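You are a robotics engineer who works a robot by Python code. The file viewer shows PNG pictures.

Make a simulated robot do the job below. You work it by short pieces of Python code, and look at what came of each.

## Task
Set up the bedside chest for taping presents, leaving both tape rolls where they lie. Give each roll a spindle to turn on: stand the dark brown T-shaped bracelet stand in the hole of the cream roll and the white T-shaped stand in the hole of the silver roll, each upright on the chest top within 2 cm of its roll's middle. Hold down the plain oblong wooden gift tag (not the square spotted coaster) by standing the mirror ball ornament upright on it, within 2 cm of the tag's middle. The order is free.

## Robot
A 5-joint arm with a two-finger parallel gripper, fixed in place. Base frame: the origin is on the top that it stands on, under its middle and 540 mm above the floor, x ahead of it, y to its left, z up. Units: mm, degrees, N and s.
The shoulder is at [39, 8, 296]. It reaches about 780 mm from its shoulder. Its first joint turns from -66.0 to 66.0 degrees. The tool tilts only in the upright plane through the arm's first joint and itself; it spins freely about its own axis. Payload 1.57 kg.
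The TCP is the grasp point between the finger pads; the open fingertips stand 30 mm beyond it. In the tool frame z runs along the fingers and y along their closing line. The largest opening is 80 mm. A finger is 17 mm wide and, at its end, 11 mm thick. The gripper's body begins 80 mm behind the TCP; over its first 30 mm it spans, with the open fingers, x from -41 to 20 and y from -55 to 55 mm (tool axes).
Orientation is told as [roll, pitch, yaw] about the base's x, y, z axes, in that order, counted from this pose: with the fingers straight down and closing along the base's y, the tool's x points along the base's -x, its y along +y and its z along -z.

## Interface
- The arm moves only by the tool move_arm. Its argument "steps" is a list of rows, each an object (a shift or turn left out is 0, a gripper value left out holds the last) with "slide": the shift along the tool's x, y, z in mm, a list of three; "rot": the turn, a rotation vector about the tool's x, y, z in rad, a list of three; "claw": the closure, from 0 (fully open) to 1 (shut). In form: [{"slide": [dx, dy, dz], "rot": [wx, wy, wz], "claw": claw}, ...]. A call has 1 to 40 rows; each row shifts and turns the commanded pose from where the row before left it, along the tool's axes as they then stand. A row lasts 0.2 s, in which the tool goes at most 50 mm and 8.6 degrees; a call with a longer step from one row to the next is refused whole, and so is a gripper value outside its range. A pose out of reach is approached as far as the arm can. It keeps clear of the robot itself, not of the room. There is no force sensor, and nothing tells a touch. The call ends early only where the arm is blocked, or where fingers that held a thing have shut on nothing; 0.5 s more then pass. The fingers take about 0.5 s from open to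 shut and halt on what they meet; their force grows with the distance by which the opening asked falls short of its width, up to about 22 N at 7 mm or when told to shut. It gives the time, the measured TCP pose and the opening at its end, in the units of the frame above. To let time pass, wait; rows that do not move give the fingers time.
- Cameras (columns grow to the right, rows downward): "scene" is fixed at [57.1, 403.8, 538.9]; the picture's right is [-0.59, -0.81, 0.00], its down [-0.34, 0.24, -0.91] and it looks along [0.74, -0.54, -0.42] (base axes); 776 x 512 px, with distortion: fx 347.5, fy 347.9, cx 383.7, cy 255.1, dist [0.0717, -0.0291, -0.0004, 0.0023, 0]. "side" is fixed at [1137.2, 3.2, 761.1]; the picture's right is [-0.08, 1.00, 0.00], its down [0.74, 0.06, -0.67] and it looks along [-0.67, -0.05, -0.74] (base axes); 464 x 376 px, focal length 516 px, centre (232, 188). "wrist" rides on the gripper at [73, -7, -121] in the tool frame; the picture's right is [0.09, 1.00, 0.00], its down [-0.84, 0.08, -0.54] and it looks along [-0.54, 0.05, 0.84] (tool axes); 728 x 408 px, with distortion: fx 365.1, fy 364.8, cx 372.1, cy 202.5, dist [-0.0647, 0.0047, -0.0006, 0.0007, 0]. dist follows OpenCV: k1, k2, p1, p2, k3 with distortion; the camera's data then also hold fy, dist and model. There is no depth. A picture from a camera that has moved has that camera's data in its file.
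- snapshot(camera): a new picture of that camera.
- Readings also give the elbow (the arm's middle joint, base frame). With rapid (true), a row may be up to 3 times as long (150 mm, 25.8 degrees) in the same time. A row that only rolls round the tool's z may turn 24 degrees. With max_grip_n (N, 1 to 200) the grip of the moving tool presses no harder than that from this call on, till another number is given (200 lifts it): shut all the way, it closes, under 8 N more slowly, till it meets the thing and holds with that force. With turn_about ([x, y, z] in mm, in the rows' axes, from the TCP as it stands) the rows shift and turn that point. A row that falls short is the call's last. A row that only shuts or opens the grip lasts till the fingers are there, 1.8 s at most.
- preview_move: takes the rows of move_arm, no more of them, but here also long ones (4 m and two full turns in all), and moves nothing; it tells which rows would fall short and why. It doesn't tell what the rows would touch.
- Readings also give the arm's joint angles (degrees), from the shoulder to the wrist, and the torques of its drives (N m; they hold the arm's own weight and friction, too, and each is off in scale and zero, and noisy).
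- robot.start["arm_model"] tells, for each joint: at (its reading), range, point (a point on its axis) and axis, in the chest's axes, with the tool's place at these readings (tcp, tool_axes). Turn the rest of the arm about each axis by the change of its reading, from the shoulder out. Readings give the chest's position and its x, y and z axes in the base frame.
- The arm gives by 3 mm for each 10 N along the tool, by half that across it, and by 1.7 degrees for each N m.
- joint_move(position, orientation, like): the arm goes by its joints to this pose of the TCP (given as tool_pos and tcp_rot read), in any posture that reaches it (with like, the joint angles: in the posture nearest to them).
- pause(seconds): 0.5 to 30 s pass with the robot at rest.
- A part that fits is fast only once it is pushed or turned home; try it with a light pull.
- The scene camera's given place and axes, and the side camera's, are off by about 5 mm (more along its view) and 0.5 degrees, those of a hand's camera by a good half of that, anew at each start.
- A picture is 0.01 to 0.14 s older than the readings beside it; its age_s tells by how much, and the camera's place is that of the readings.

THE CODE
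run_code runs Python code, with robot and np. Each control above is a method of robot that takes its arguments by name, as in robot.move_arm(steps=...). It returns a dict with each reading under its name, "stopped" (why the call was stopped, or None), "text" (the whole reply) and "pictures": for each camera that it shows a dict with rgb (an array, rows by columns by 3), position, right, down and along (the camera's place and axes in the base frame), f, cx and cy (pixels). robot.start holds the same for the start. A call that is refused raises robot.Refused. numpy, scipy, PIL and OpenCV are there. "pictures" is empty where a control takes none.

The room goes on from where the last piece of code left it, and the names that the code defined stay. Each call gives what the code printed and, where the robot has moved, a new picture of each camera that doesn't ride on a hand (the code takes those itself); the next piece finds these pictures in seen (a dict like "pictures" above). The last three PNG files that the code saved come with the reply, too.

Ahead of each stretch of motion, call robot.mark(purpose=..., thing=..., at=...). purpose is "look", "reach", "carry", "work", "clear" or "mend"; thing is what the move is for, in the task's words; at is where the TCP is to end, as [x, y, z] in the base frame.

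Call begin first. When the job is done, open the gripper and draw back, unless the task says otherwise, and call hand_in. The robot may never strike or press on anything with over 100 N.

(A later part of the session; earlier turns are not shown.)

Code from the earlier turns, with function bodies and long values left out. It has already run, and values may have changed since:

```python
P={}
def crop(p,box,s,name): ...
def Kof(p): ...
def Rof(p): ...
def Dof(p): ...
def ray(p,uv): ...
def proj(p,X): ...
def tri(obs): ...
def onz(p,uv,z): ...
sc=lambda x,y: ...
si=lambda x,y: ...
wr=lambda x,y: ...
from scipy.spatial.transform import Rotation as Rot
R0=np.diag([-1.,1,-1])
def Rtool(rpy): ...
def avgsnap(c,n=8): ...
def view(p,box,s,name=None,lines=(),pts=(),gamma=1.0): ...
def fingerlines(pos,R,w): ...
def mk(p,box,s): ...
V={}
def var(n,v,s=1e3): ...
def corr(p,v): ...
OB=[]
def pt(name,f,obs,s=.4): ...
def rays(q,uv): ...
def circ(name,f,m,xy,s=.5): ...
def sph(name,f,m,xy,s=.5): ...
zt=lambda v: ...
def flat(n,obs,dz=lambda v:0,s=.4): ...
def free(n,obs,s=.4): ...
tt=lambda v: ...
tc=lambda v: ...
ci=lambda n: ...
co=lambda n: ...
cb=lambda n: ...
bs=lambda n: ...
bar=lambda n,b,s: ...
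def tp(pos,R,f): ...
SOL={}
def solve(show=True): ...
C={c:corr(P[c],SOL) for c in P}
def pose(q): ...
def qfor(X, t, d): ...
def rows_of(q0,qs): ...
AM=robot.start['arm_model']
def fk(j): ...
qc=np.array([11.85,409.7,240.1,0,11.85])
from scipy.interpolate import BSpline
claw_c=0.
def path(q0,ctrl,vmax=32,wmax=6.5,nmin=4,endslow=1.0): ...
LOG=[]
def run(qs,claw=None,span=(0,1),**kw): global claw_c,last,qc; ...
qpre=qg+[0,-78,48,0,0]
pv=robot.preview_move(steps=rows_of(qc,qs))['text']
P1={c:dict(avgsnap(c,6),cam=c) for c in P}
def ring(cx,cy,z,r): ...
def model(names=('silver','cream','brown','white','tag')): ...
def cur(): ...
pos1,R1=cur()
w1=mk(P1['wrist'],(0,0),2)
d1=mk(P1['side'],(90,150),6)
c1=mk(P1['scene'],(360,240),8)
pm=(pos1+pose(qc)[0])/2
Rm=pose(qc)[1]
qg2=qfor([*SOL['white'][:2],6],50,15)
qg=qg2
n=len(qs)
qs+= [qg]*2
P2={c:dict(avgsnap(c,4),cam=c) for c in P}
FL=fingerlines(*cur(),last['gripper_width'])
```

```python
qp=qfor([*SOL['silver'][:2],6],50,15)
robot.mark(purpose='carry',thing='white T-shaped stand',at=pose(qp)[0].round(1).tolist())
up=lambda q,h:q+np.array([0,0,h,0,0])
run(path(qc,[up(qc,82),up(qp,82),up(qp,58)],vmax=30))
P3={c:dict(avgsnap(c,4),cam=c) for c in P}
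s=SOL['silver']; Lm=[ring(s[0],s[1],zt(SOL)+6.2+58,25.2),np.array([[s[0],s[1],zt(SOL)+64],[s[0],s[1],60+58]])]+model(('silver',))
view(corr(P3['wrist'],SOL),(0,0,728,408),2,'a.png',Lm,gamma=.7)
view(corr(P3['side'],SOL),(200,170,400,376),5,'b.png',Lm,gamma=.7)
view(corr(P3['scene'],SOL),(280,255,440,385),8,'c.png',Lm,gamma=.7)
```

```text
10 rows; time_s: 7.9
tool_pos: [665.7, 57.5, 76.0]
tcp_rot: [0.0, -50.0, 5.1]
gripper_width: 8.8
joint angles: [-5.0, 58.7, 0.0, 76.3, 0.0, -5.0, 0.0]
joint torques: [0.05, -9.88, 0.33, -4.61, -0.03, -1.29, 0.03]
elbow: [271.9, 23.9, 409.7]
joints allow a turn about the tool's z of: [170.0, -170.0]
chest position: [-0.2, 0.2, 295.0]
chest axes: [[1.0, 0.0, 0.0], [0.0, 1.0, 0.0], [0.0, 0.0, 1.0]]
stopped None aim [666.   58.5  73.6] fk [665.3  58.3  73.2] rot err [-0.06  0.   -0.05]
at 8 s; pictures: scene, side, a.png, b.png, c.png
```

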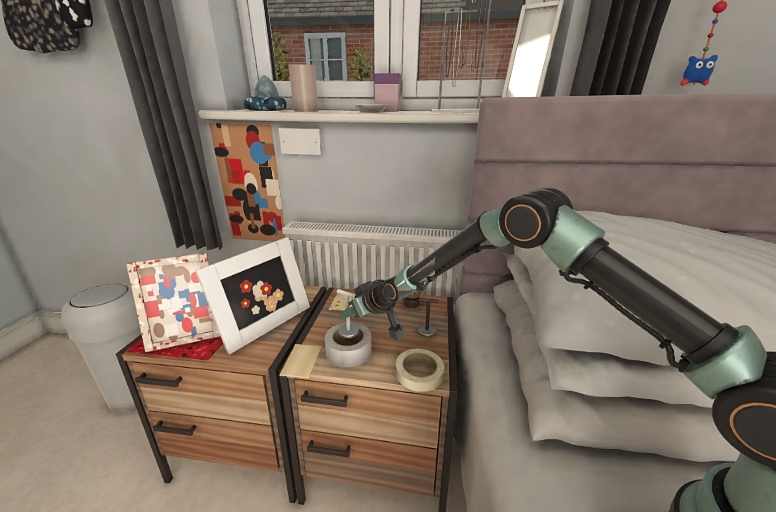

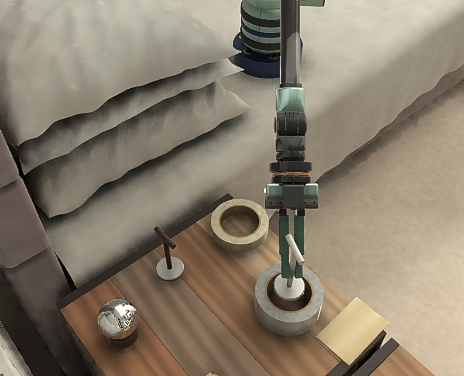

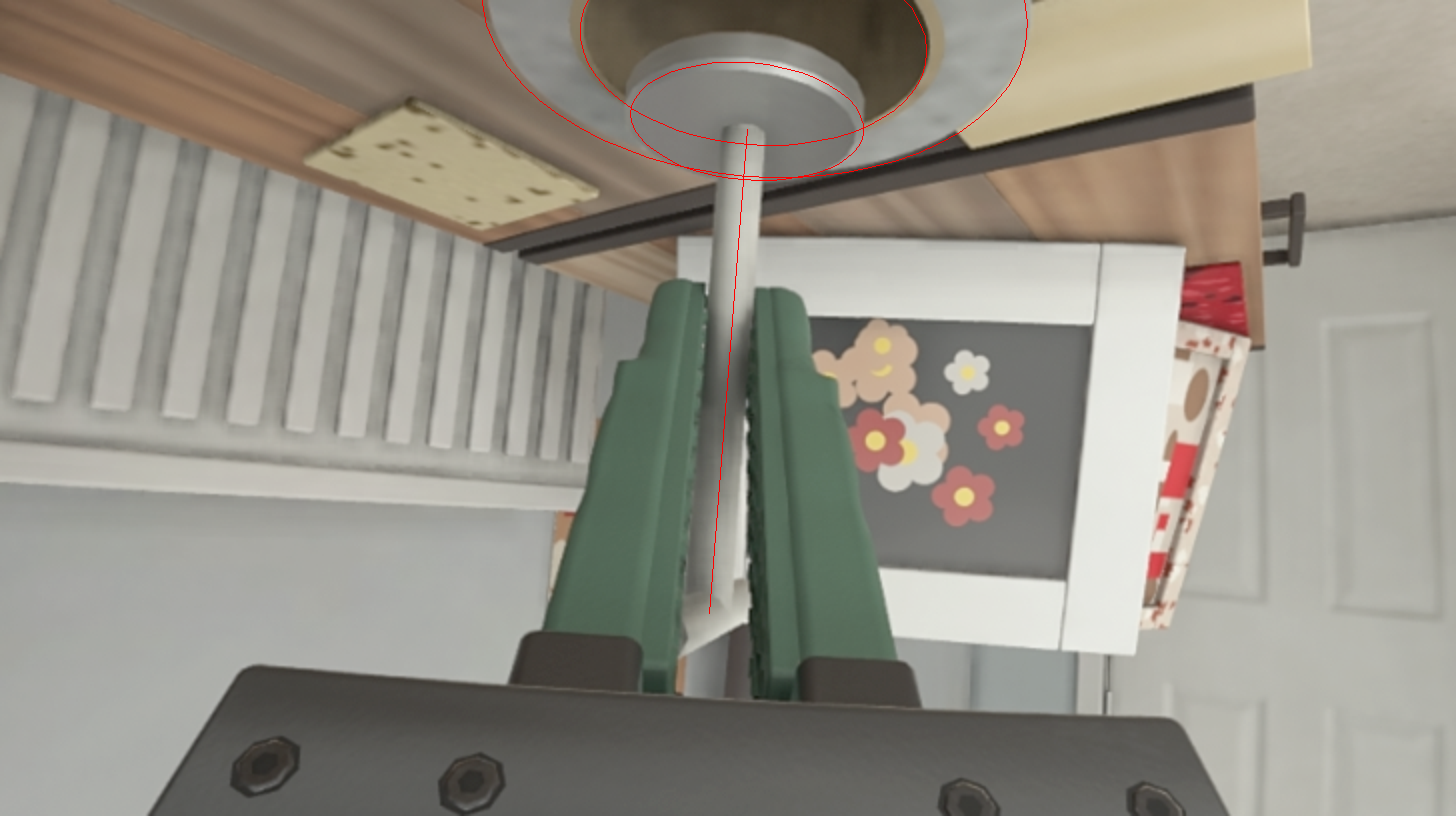

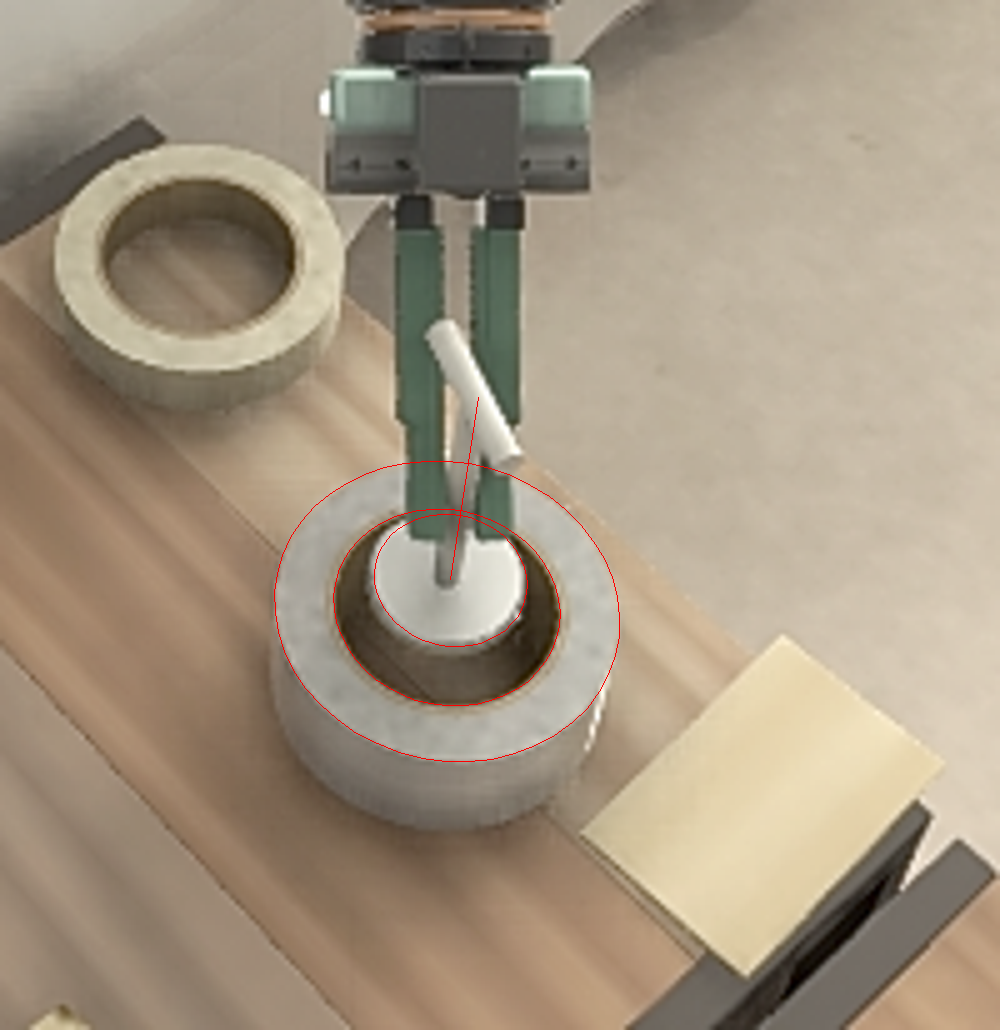

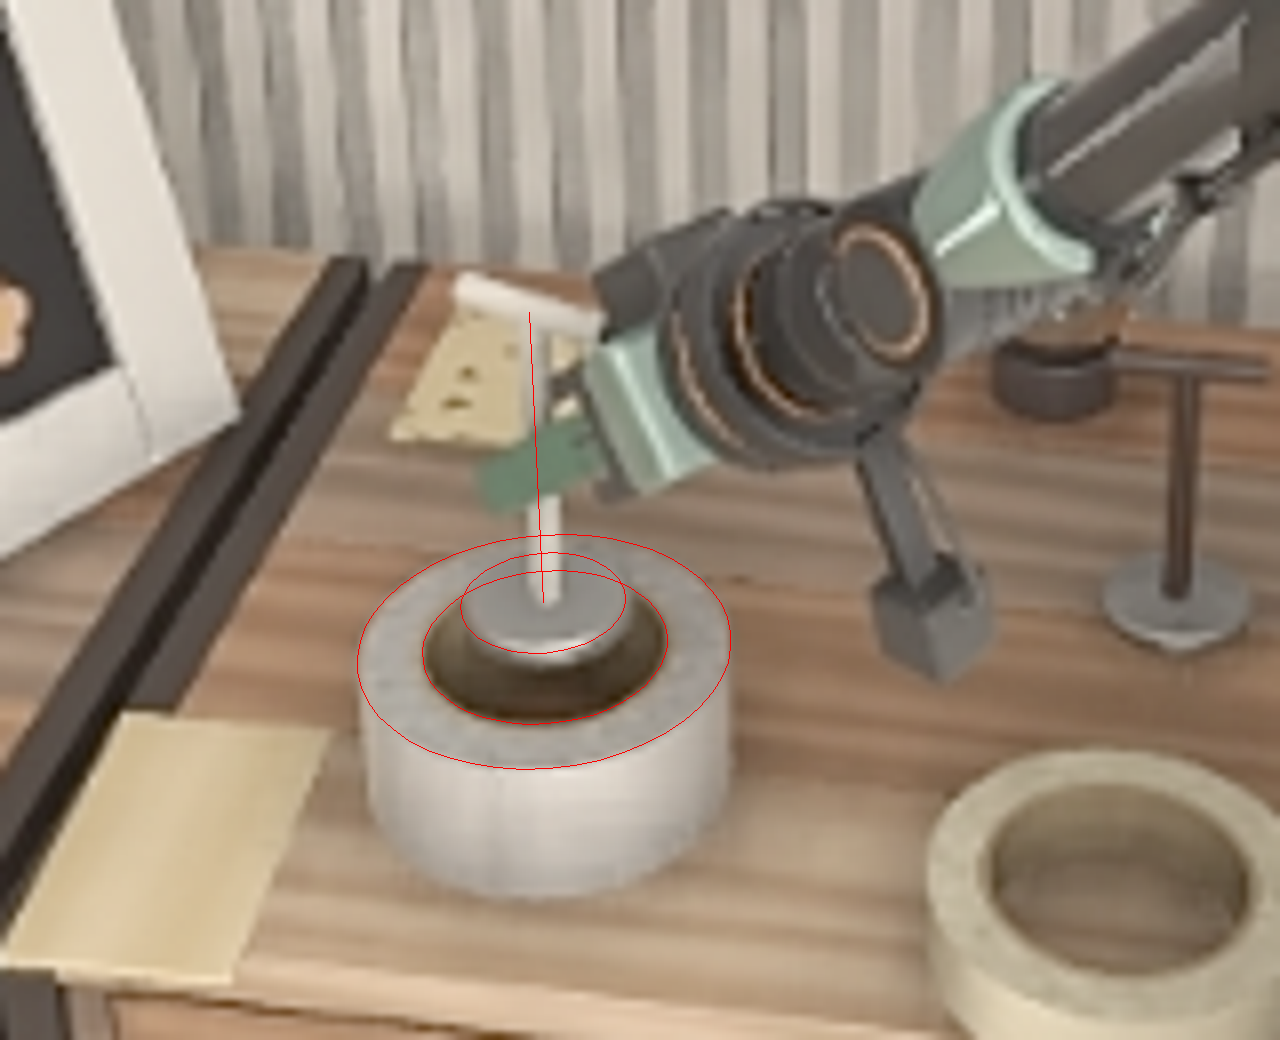

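```python
robot.mark(purpose='carry',thing='white T-shaped stand',at=pose(qp)[0].round(1).tolist())
run(path(qc,[up(qp,-.3)],vmax=22,endslow=1.3))
assert last['stopped'] is None and abs(fk(last['joint angles'])[0][2]-qc[2])<2
qb=qc+[0,-62,40,0,0]
robot.mark(purpose='clear',thing='white T-shaped stand',at=pose(qb)[0].round(1).tolist())
qs=[qc]*2+path(qc,[qb],vmax=30)
run(qs,claw=.63,span=(0,1/len(qs)))
P4={c:dict(avgsnap(c,4),cam=c) for c in P}
Lm=[ring(s[0],s[1],zt(SOL)+6.2,25.2),np.array([[s[0],s[1],zt(SOL)+6],[s[0],s[1],60]])]+model(('silver',))
view(corr(P4['wrist'],SOL),(0,0,728,408),2,'a.png',Lm,gamma=.7)
view(corr(P4['side'],SOL),(200,170,400,376),5,'b.png',Lm,gamma=.7)
```

```text
6 rows; time_s: 9.4
tool_pos: [665.9, 57.9, 15.7]
tcp_rot: [-0.1, -50.0, 5.1]
gripper_width: 8.8
joint angles: [-5.0, 68.6, 0.0, 70.7, 0.0, -9.3, 0.0]
joint torques: [0.4, -9.88, 0.37, -4.36, -0.03, -1.11, 0.01]
elbow: [288.0, 27.8, 368.4]
joints allow a turn about the tool's z of: [170.0, -170.0]
chest position: [-0.2, 0.2, 295.0]
chest axes: [[1.0, 0.0, 0.0], [0.0, 1.0, 0.0], [0.0, 0.0, 1.0]]
stopped None aim [666.   58.5  15.3] fk [665.9  58.3  14.8] rot err [ 0.04 -0.   -0.05]
7 rows; time_s: 11.5
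tool_pos: [604.1, 52.8, 55.5]
tcp_rot: [-0.1, -50.0, 5.1]
gripper_width: 29.9
joint angles: [-5.0, 52.1, 0.0, 95.2, 0.0, -17.3, -0.1]
joint torques: [0.38, -8.22, 0.32, -3.72, -0.03, -0.89, 0.01]
elbow: [254.8, 22.1, 437.2]
joints allow a turn about the tool's z of: [170.0, -170.0]
chest position: [-0.2, 0.2, 295.0]
chest axes: [[1.0, 0.0, 0.0], [0.0, 1.0, 0.0], [0.0, 0.0, 1.0]]
stopped None aim [604.3  53.1  55.3] fk [603.7  52.9  54.5] rot err [ 0.04 -0.   -0.05]
at 12 s; pictures: scene, side, a.png, b.png
```

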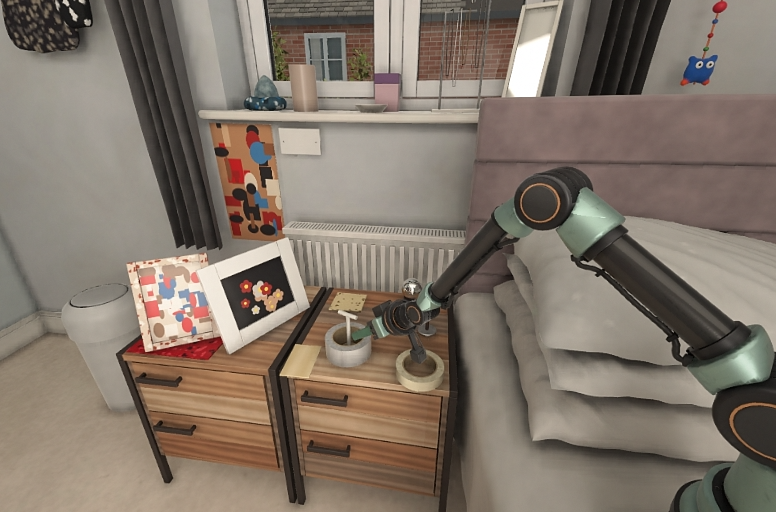

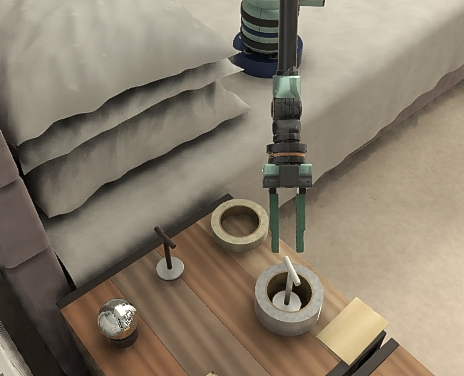

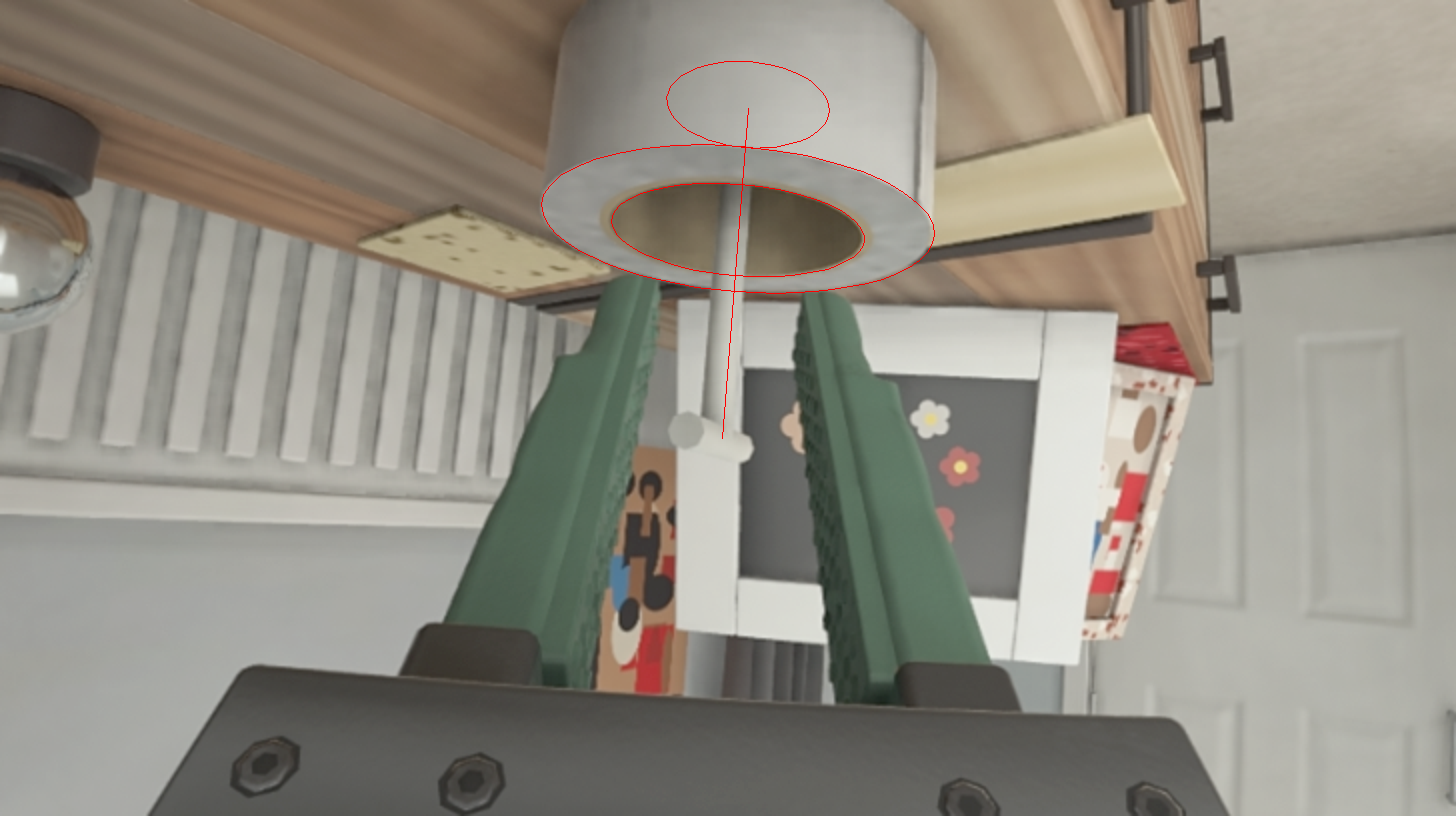

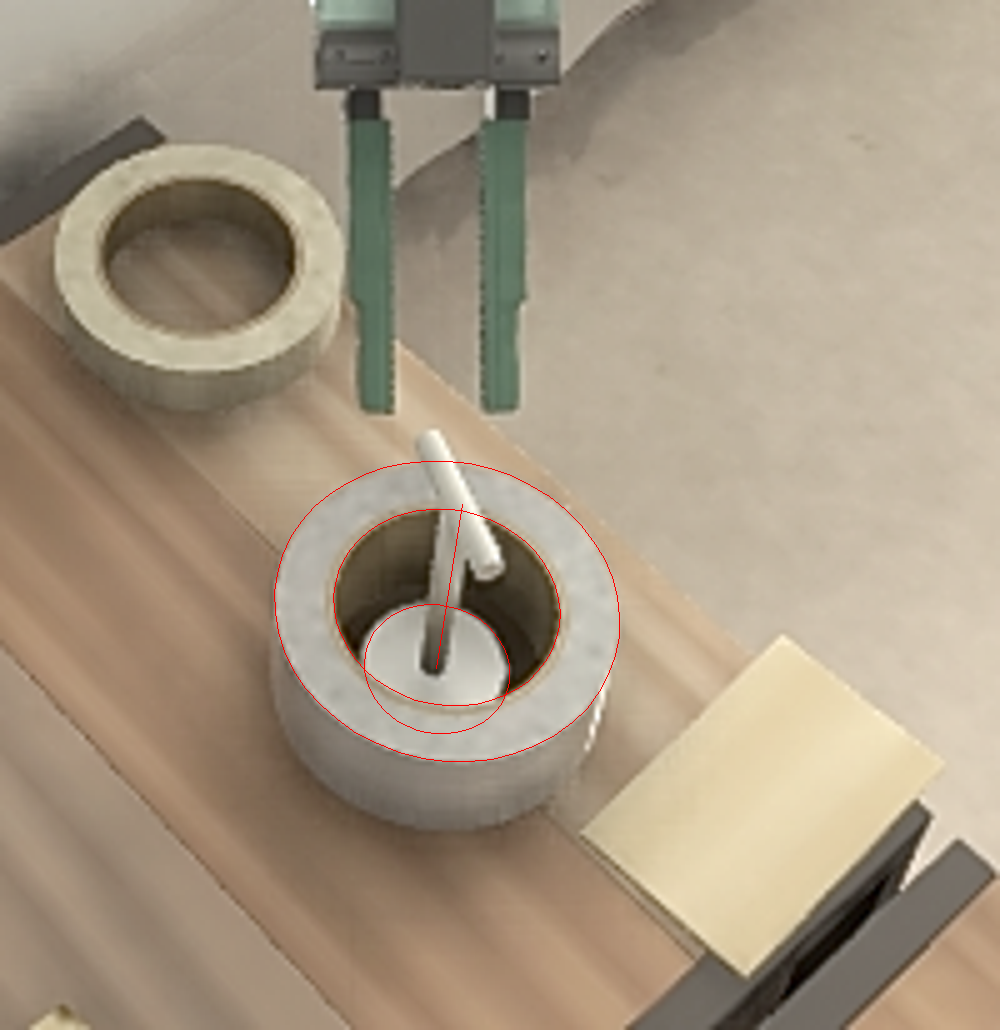

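```python
def boxpts(x,y,z,st=4):
    g=[np.linspace(a,b,max(2,int(abs(b-a)/st)+1)) for a,b in(x,y,z)]; return np.stack(np.meshgrid(*g),-1).reshape(-1,3)
def handpts(w):
    L=[]
    for s_ in(-1,1):
        L+=[boxpts((-8.5,8.5),(s_*w/2,s_*(w/2+11)),(0,30)),boxpts((-10,10),(s_*w/2,s_*(w/2+16)),(-80,0))]
    L.append(boxpts((-20,20),(-max(45,w/2+16),max(45,w/2+16)),(-125,-80),6)); L.append(boxpts((-42,0),(-18,18),(-140,-80),6)); L.append(boxpts((-36,36),(-36,36),(-160,-120),8)); L.append(boxpts((-28,28),(-32,32),(-245,-160),8))
    Rc=np.array([[0.09,1,0],[-.84,.08,-.54],[-.54,.05,.84]]); L.append(boxpts((-17,17),(-15,15),(-28,4))@Rc+[73,-7,-121])
    return np.vstack(L)
def d_seg(X,a,b,r):
    a=np.array(a,float);b=np.array(b,float); t=np.clip((X-a)@(b-a)/((b-a)@(b-a)+1e-9),0,1); return np.linalg.norm(X-a-t[:,None]*(b-a),axis=1)-r
def d_ring(X,c,r0,r1,ztop):
    r=np.hypot(X[:,0]-c[0],X[:,1]-c[1]); dr=np.maximum(r0-r,r-r1); dz=X[:,2]-ztop
    return np.hypot(np.maximum(dr,0),np.maximum(dz,0))+np.minimum(np.maximum(dr,dz),0)
def d_stand(c,h,ang):
    u=27*np.array([np.cos(np.radians(ang)),np.sin(np.radians(ang)),0]); T=np.array([c[0],c[1],h])
    return lambda X:np.minimum(np.minimum(d_seg(X,[c[0],c[1],-49],T,4.6),d_seg(X,T-u,T+u,5)),d_ring(X,c,-1,26,-42.5))
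OBS={'silver':lambda X:d_ring(X,SOL['silver'],37.8,57.6,-.8),'cream':lambda X:d_ring(X,SOL['cream'],37.8,56,-23.6),
 'white':d_stand(SOL['silver'],60.5,23.5),'brown':d_stand(SOL['brown'],51,45.7),'top':lambda X:X[:,2]+49,
 'ball':lambda X:np.linalg.norm(X-SOL['ball'][:3],axis=1)-31.5}
def clear(q0,qs,w,extra=None,skip=()):
    Q=np.array([q0]+list(qs)); ws=np.broadcast_to(w,len(Q)); out={}
    for i in range(len(Q)-1):
        for f in(.25,.5,.75,1):
            H=handpts(ws[i]+(ws[i+1]-ws[i])*f)
            if extra is not None: H=np.vstack([H,extra])
            p,R=pose(Q[i]+(Q[i+1]-Q[i])*f); X=H@R.T+p
            for n,g in OBS.items():
                if n in skip: continue
                d=round(float(g(X).min()),1)
                if n not in out or d<out[n][0]: out[n]=(d,i+f)
    return out
qg=qfor([*SOL['brown'][:2],1],50,15)
a=qg[0]
qs=path(qc,[[a+6,572,54,50,0],qg+[0,-58,36,0,0],qg+[0,-30,19,0,0],qg],vmax=32,endslow=1.6)
print(np.array(qs).round(1)); cl=clear(qc,qs,30); print(cl)
assert min(v[0] for v in cl.values())>7
robot.mark(purpose='reach',thing='dark brown T-shaped bracelet stand',at=pose(qg)[0].round(1).tolist())
n=len(qs); qs+=[qg]*2
run(qs,claw=1.,span=(n/(n+2),(n+1)/(n+2)))
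P5={c:dict(avgsnap(c,4),cam=c) for c in P}
FL=fingerlines(*cur(),last['gripper_width'])
view(corr(P5['wrist'],SOL),(0,0,728,408),2,'a.png',model(('brown','silver')),gamma=.7)
view(corr(P5['side'],SOL),(90,150,290,355),5,'b.png',FL+model(('brown',)),gamma=.7)
```

```text
[[  4.5 605.2  55.3  50.    0. ]
 [  2.9 600.9  55.1  50.    0. ]
 [  0.1 593.9  54.7  50.    0. ]
 [ -2.7 587.1  54.2  50.    0. ]
 [ -5.5 580.6  53.4  50.    0. ]
 [ -8.4 574.8  52.3  50.    0. ]
 [-11.3 571.4  50.   50.    0. ]
 [-13.9 579.1  41.8  50.    0. ]
 [-14.  600.8  28.3  50.    0. ]
 [-14.  616.4  18.5  50.    0. ]
 [-14.  625.7  12.6  50.    0. ]
 [-14.  628.8  10.6  50.    0. ]]
{'silver': (30.2, 1.5), 'cream': (48.6, 12), 'white': (22.9, 0.25), 'brown': (10.4, 9.75), 'top': (33.8, 12), 'ball': (94.8, 12)}
14 rows; time_s: 15.0
tool_pos: [609.5, -153.8, 9.9]
tcp_rot: [0.0, -49.9, -14.0]
gripper_width: 9.0
joint angles: [14.0, 63.2, 0.0, 83.9, 0.0, -17.0, 0.0]
joint torques: [0.26, -8.59, 0.39, -3.84, -0.02, -1.0, 0.02]
elbow: [271.0, -64.2, 389.4]
joints allow a turn about the tool's z of: [170.0, -170.0]
chest position: [-0.2, 0.2, 295.0]
chest axes: [[1.0, 0.0, 0.0], [0.0, 1.0, 0.0], [0.0, 0.0, 1.0]]
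stopped None aim [ 610.  -152.6   10.6] fk [ 610.7 -152.2   10.3] rot err [-0.04  0.1  -0.03]
at 15 s; pictures: scene, side, a.png, b.png
```

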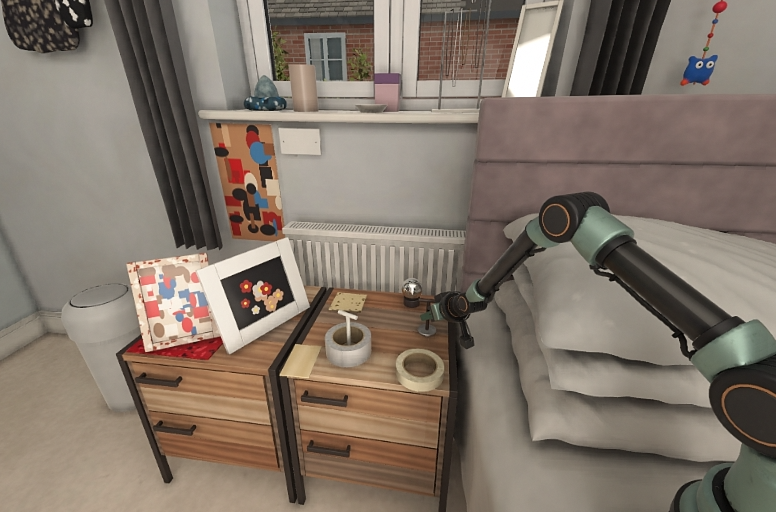

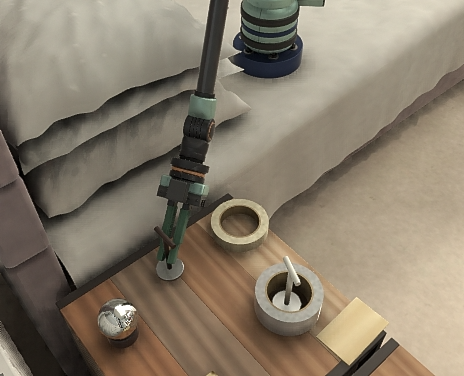

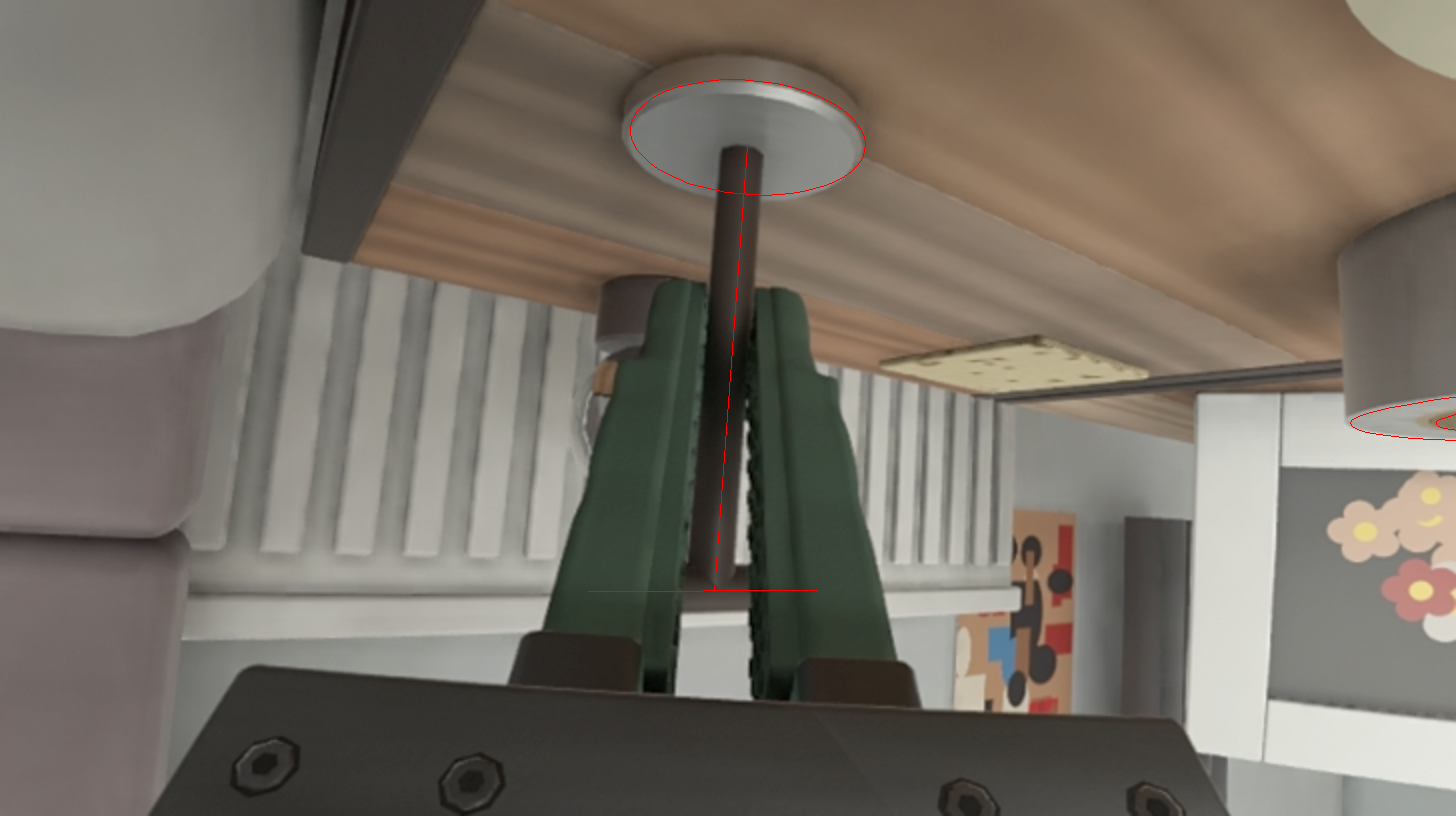

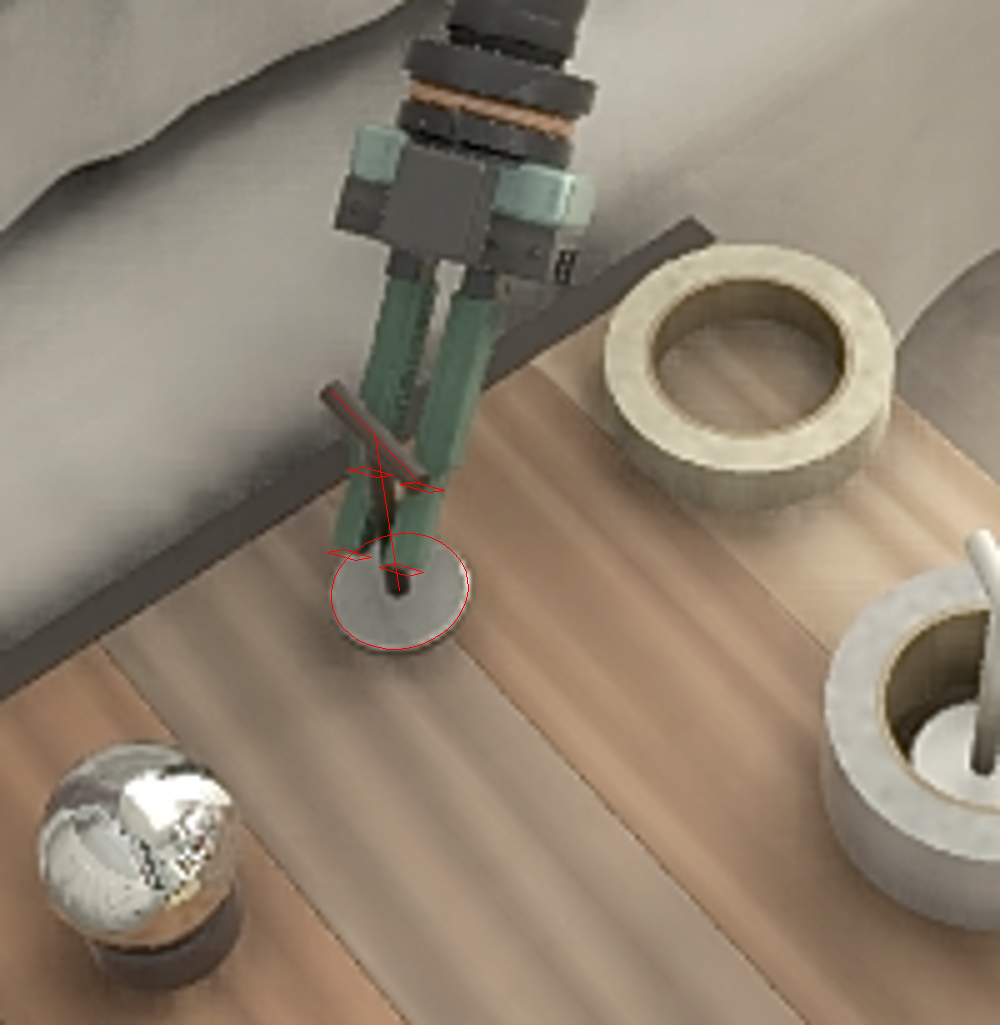

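```python
C={c:corr(P[c],SOL) for c in P}
print(tri([(C['scene'],(533,439)),(C['side'],(50,217))]))
for z in(0,20,40,60): print(z,onz(C['side'],(250,108),z),onz(C['side'],(150,150),z),onz(C['scene'],(640,452),z),onz(C['scene'],(720,458),z),proj(C['scene'],onz(C['side'],(250,108),z)).round())
qp=qfor([*SOL['cream'][:2],1],50,15)
for q in(qp,qp+[0,-50,33,0,0]):
    p,R=pose(q); X=handpts(30)@R.T+p; Xc=X[-600:]; print(Xc.min(0).round(),Xc.max(0).round())
view(P['side'],(0,0,464,260),3,'a.png',gamma=.8)
```

```text
(array([ 363.9, -457.2, -331.4]), [95.9, 95.9])
0 [203.2 -32.6   0. ] [ 359.6 -235.9    0. ] [ 135.6 -174.9    0. ] [  57.6 -267.4    0. ] [[552. 467.]]
20 [228.  -31.7  20. ] [ 380.2 -229.6   20. ] [ 132.7 -153.4   20. ] [  57.6 -242.5   20. ] [[539. 447.]]
40 [252.7 -30.8  40. ] [ 400.8 -223.3   40. ] [ 129.8 -131.8   40. ] [  57.5 -217.5   40. ] [[527. 427.]]
60 [277.5 -29.9  60. ] [ 421.4 -217.    60. ] [ 126.9 -110.3   60. ] [  57.5 -192.6   60. ] [[515. 408.]]
[334. -49.  16.] [370. -13.  52.]
[285. -46.  49.] [320. -10.  85.]
at 15 s; pictures: a.png
```

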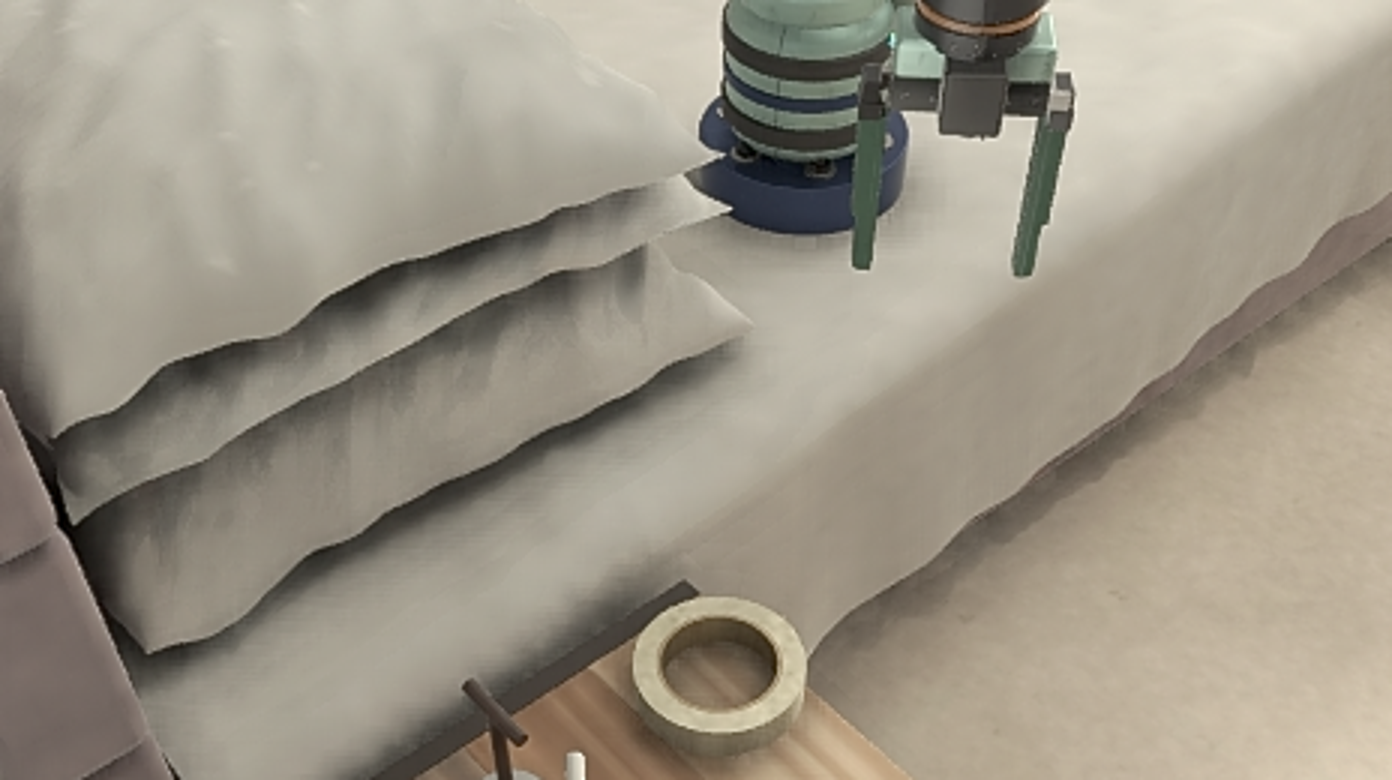

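```python
PC=[tri([(C['scene'],a),(C['side'],b)]) for a,b in[((533,440),(250,108)),((551,388),(244.5,70)),((538,344),(241,52))]]
print(PC)
# rear end of the wrist housing, seen in picture 2 (scene) and side
X,e=tri([(C['scene'],(456,297)),(C['side'],(215,141))]); p,R=pose(LOG[1][0]); print(X,e,R.T@(X-p))
view(P['scene'],(480,280,680,480),5,'a.png',gamma=.8)
view(P2['scene'],(380,230,520,360),8,'b.png',gamma=.7)
view(P2['side'],(160,90,280,240),7,'c.png',gamma=.6)
```

```text
[(array([237.6, -30.4,  26.8]), [1.3, 1.3]), (array([237.5, -45.7, 127.5]), [0.7, 0.7]), (array([270.3, -49.7, 189.2]), [2.0, 2.0])]
[478.4 -86.2 151.5] [6.6, 6.6] [  18.22076832  -15.47429394 -233.07248291]
at 15 s; pictures: a.png, b.png, c.png
```

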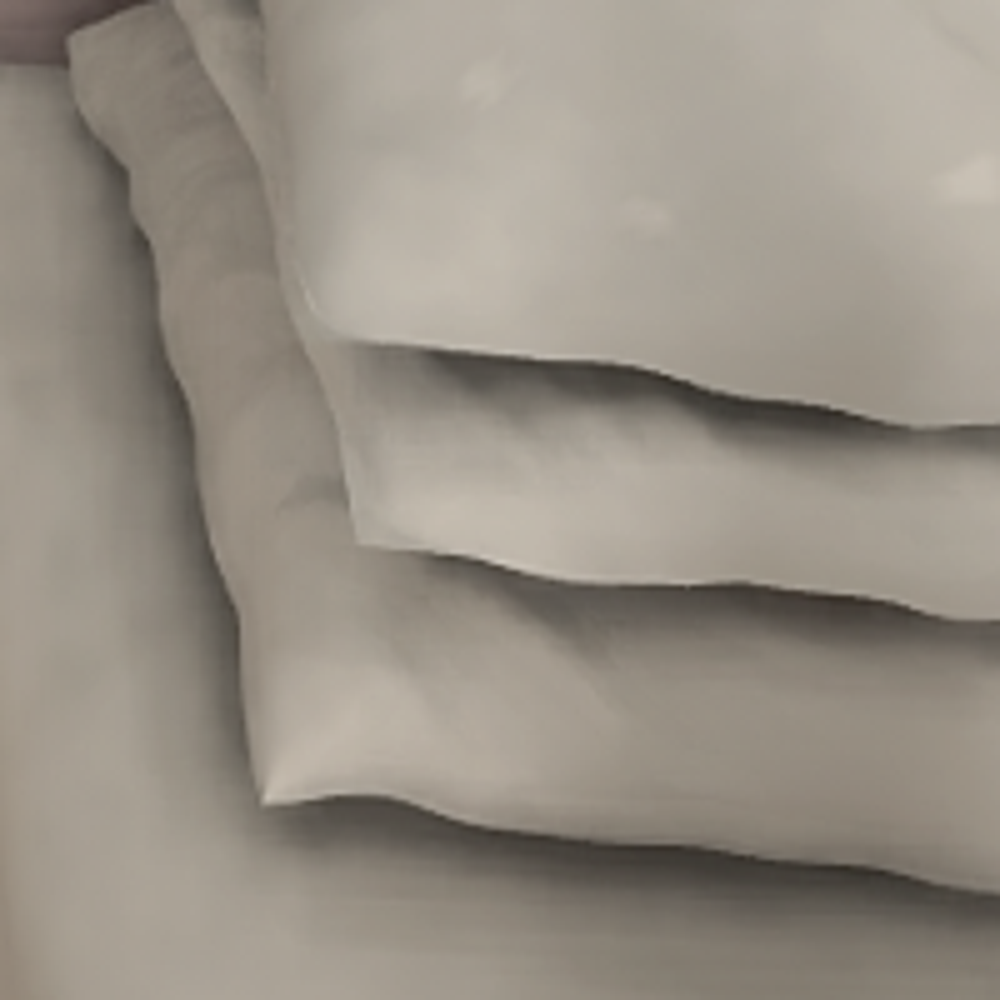

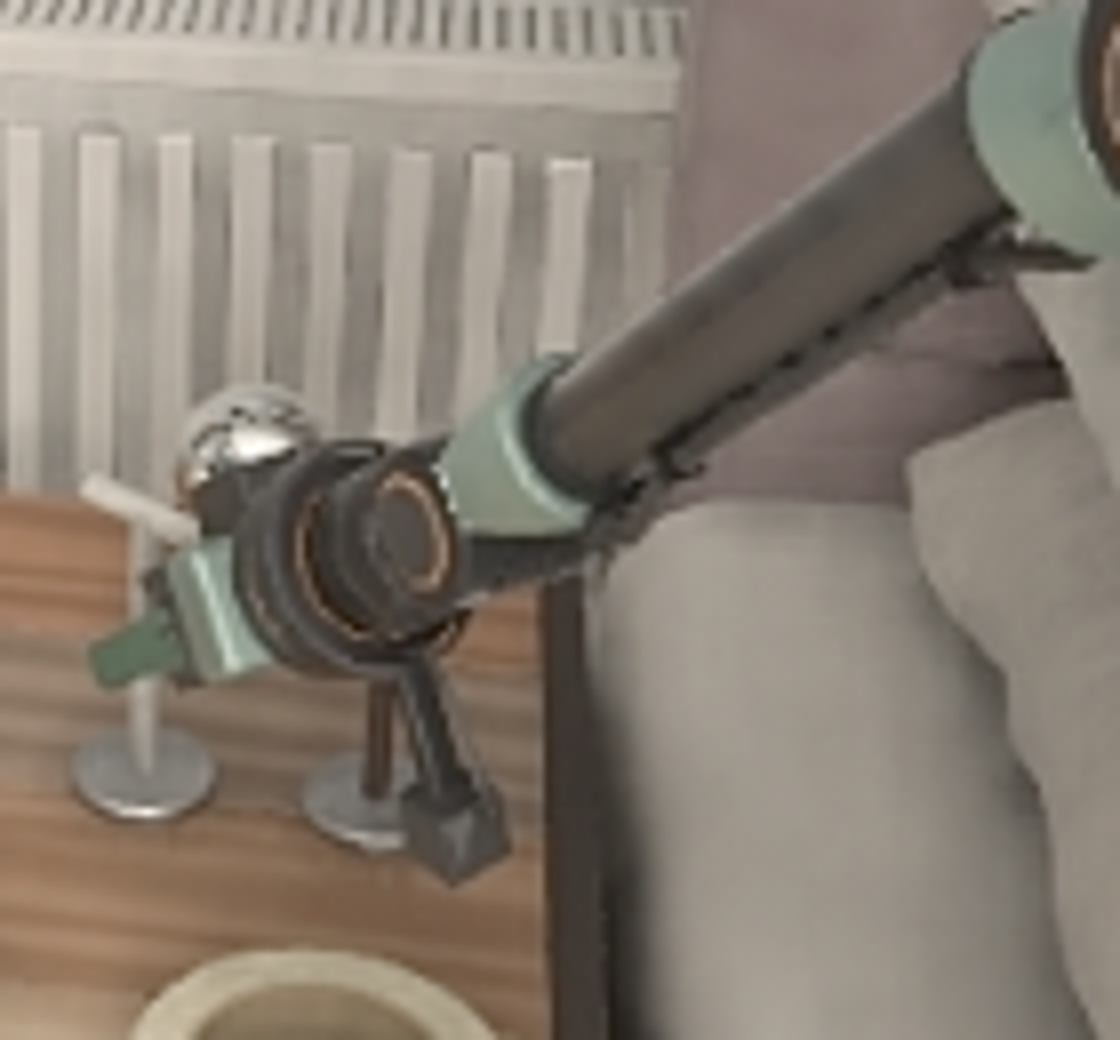

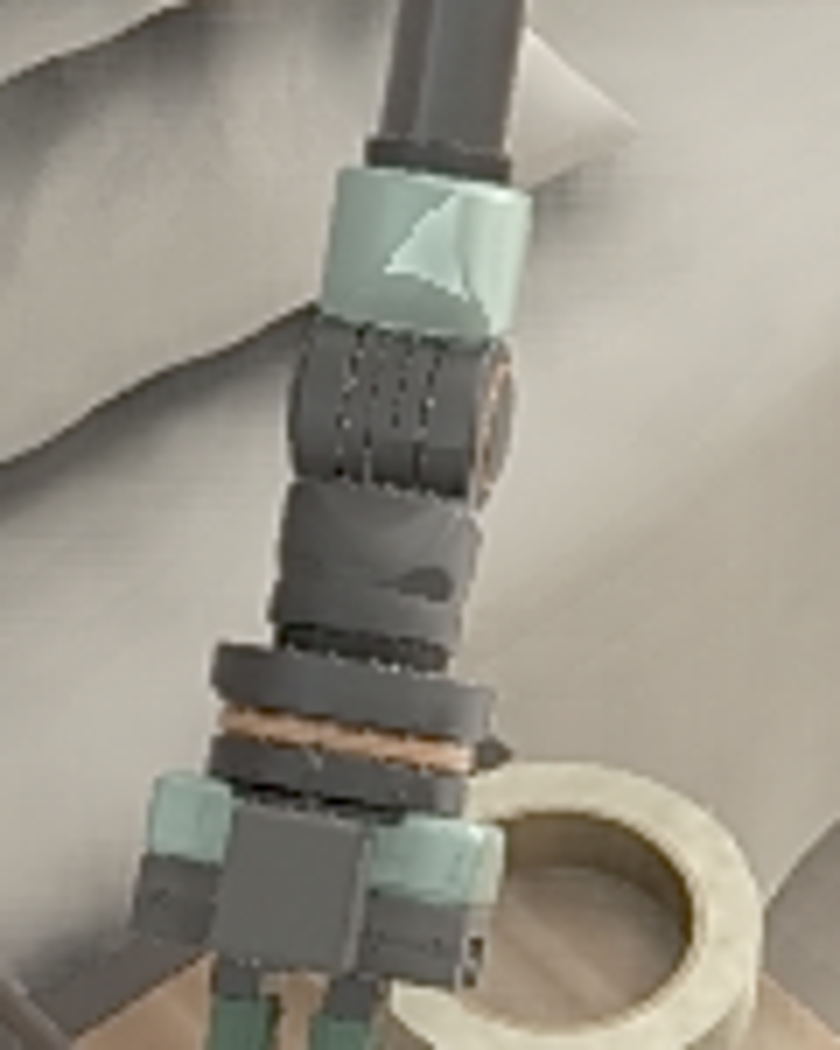

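```python
L1,L2,L3=258.7,303.4,215.
def ik(q):
    az,r,z,t=q[:4]; W=np.array([r-L3*np.sin(np.radians(t)),z+L3*np.cos(np.radians(t))]); S=np.array([40.,295.]); d=W-S; D=np.linalg.norm(d)
    a=np.arccos(np.clip((L1**2+D**2-L2**2)/(2*L1*D),-1,1)); th=np.arctan2(d[1],d[0])+a
    return S,S+L1*np.array([np.cos(th),np.sin(th)]),W,D
def to3(az,rz,lat=0):
    a=np.radians(az); return np.array([rz[0]*np.cos(a)-lat*np.sin(a),rz[0]*np.sin(a)+lat*np.cos(a),rz[1]])
def onplane(p,uv,az,lat=0):
    o,d=ray(p,uv); a=np.radians(az); n=np.array([-np.sin(a),np.cos(a),0]); X=o+d*(lat-o@n)/(d@n); return np.array([X[0]*np.cos(a)+X[1]*np.sin(a),X[2]]).round(1)
q1=LOG[0][0]; print(ik(q1),[onplane(C['scene'],uv,q1[0]) for uv in[(482.7,292),(482,298),(463,304),(500,274)]])
def armlines(q,re=32,hw=30):
    S,E,W,_=ik(q); a=np.linspace(0,2*np.pi,37); L=[np.array([to3(q[0],x) for x in(S,E,W)])]
    for lat in(-hw,hw): L.append(np.array([to3(q[0],E+re*np.array([np.cos(x),np.sin(x)]),lat) for x in a]))
    return L
view(corr(P5['scene'],SOL),(430,170,776,460),4,'a.png',armlines(qc),gamma=.7)
view(corr(P2['scene'],SOL),(480,190,660,330),8,'b.png',armlines(LOG[1][0]),gamma=.7)
view(corr(P2['side'],SOL),(160,0,320,160),7,'c.png',armlines(LOG[1][0]),gamma=.7)
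```

```text
(array([ 40., 295.]), array([251.19191037, 444.41106717]), array([433.43184945, 201.84115023]), np.float64(404.31076098945715)) [array([392.7, 220.8]), array([392.4, 208.5]), array([438.8, 169.4]), array([360.9, 271.8])]
at 15 s; pictures: a.png, b.png, c.png
```

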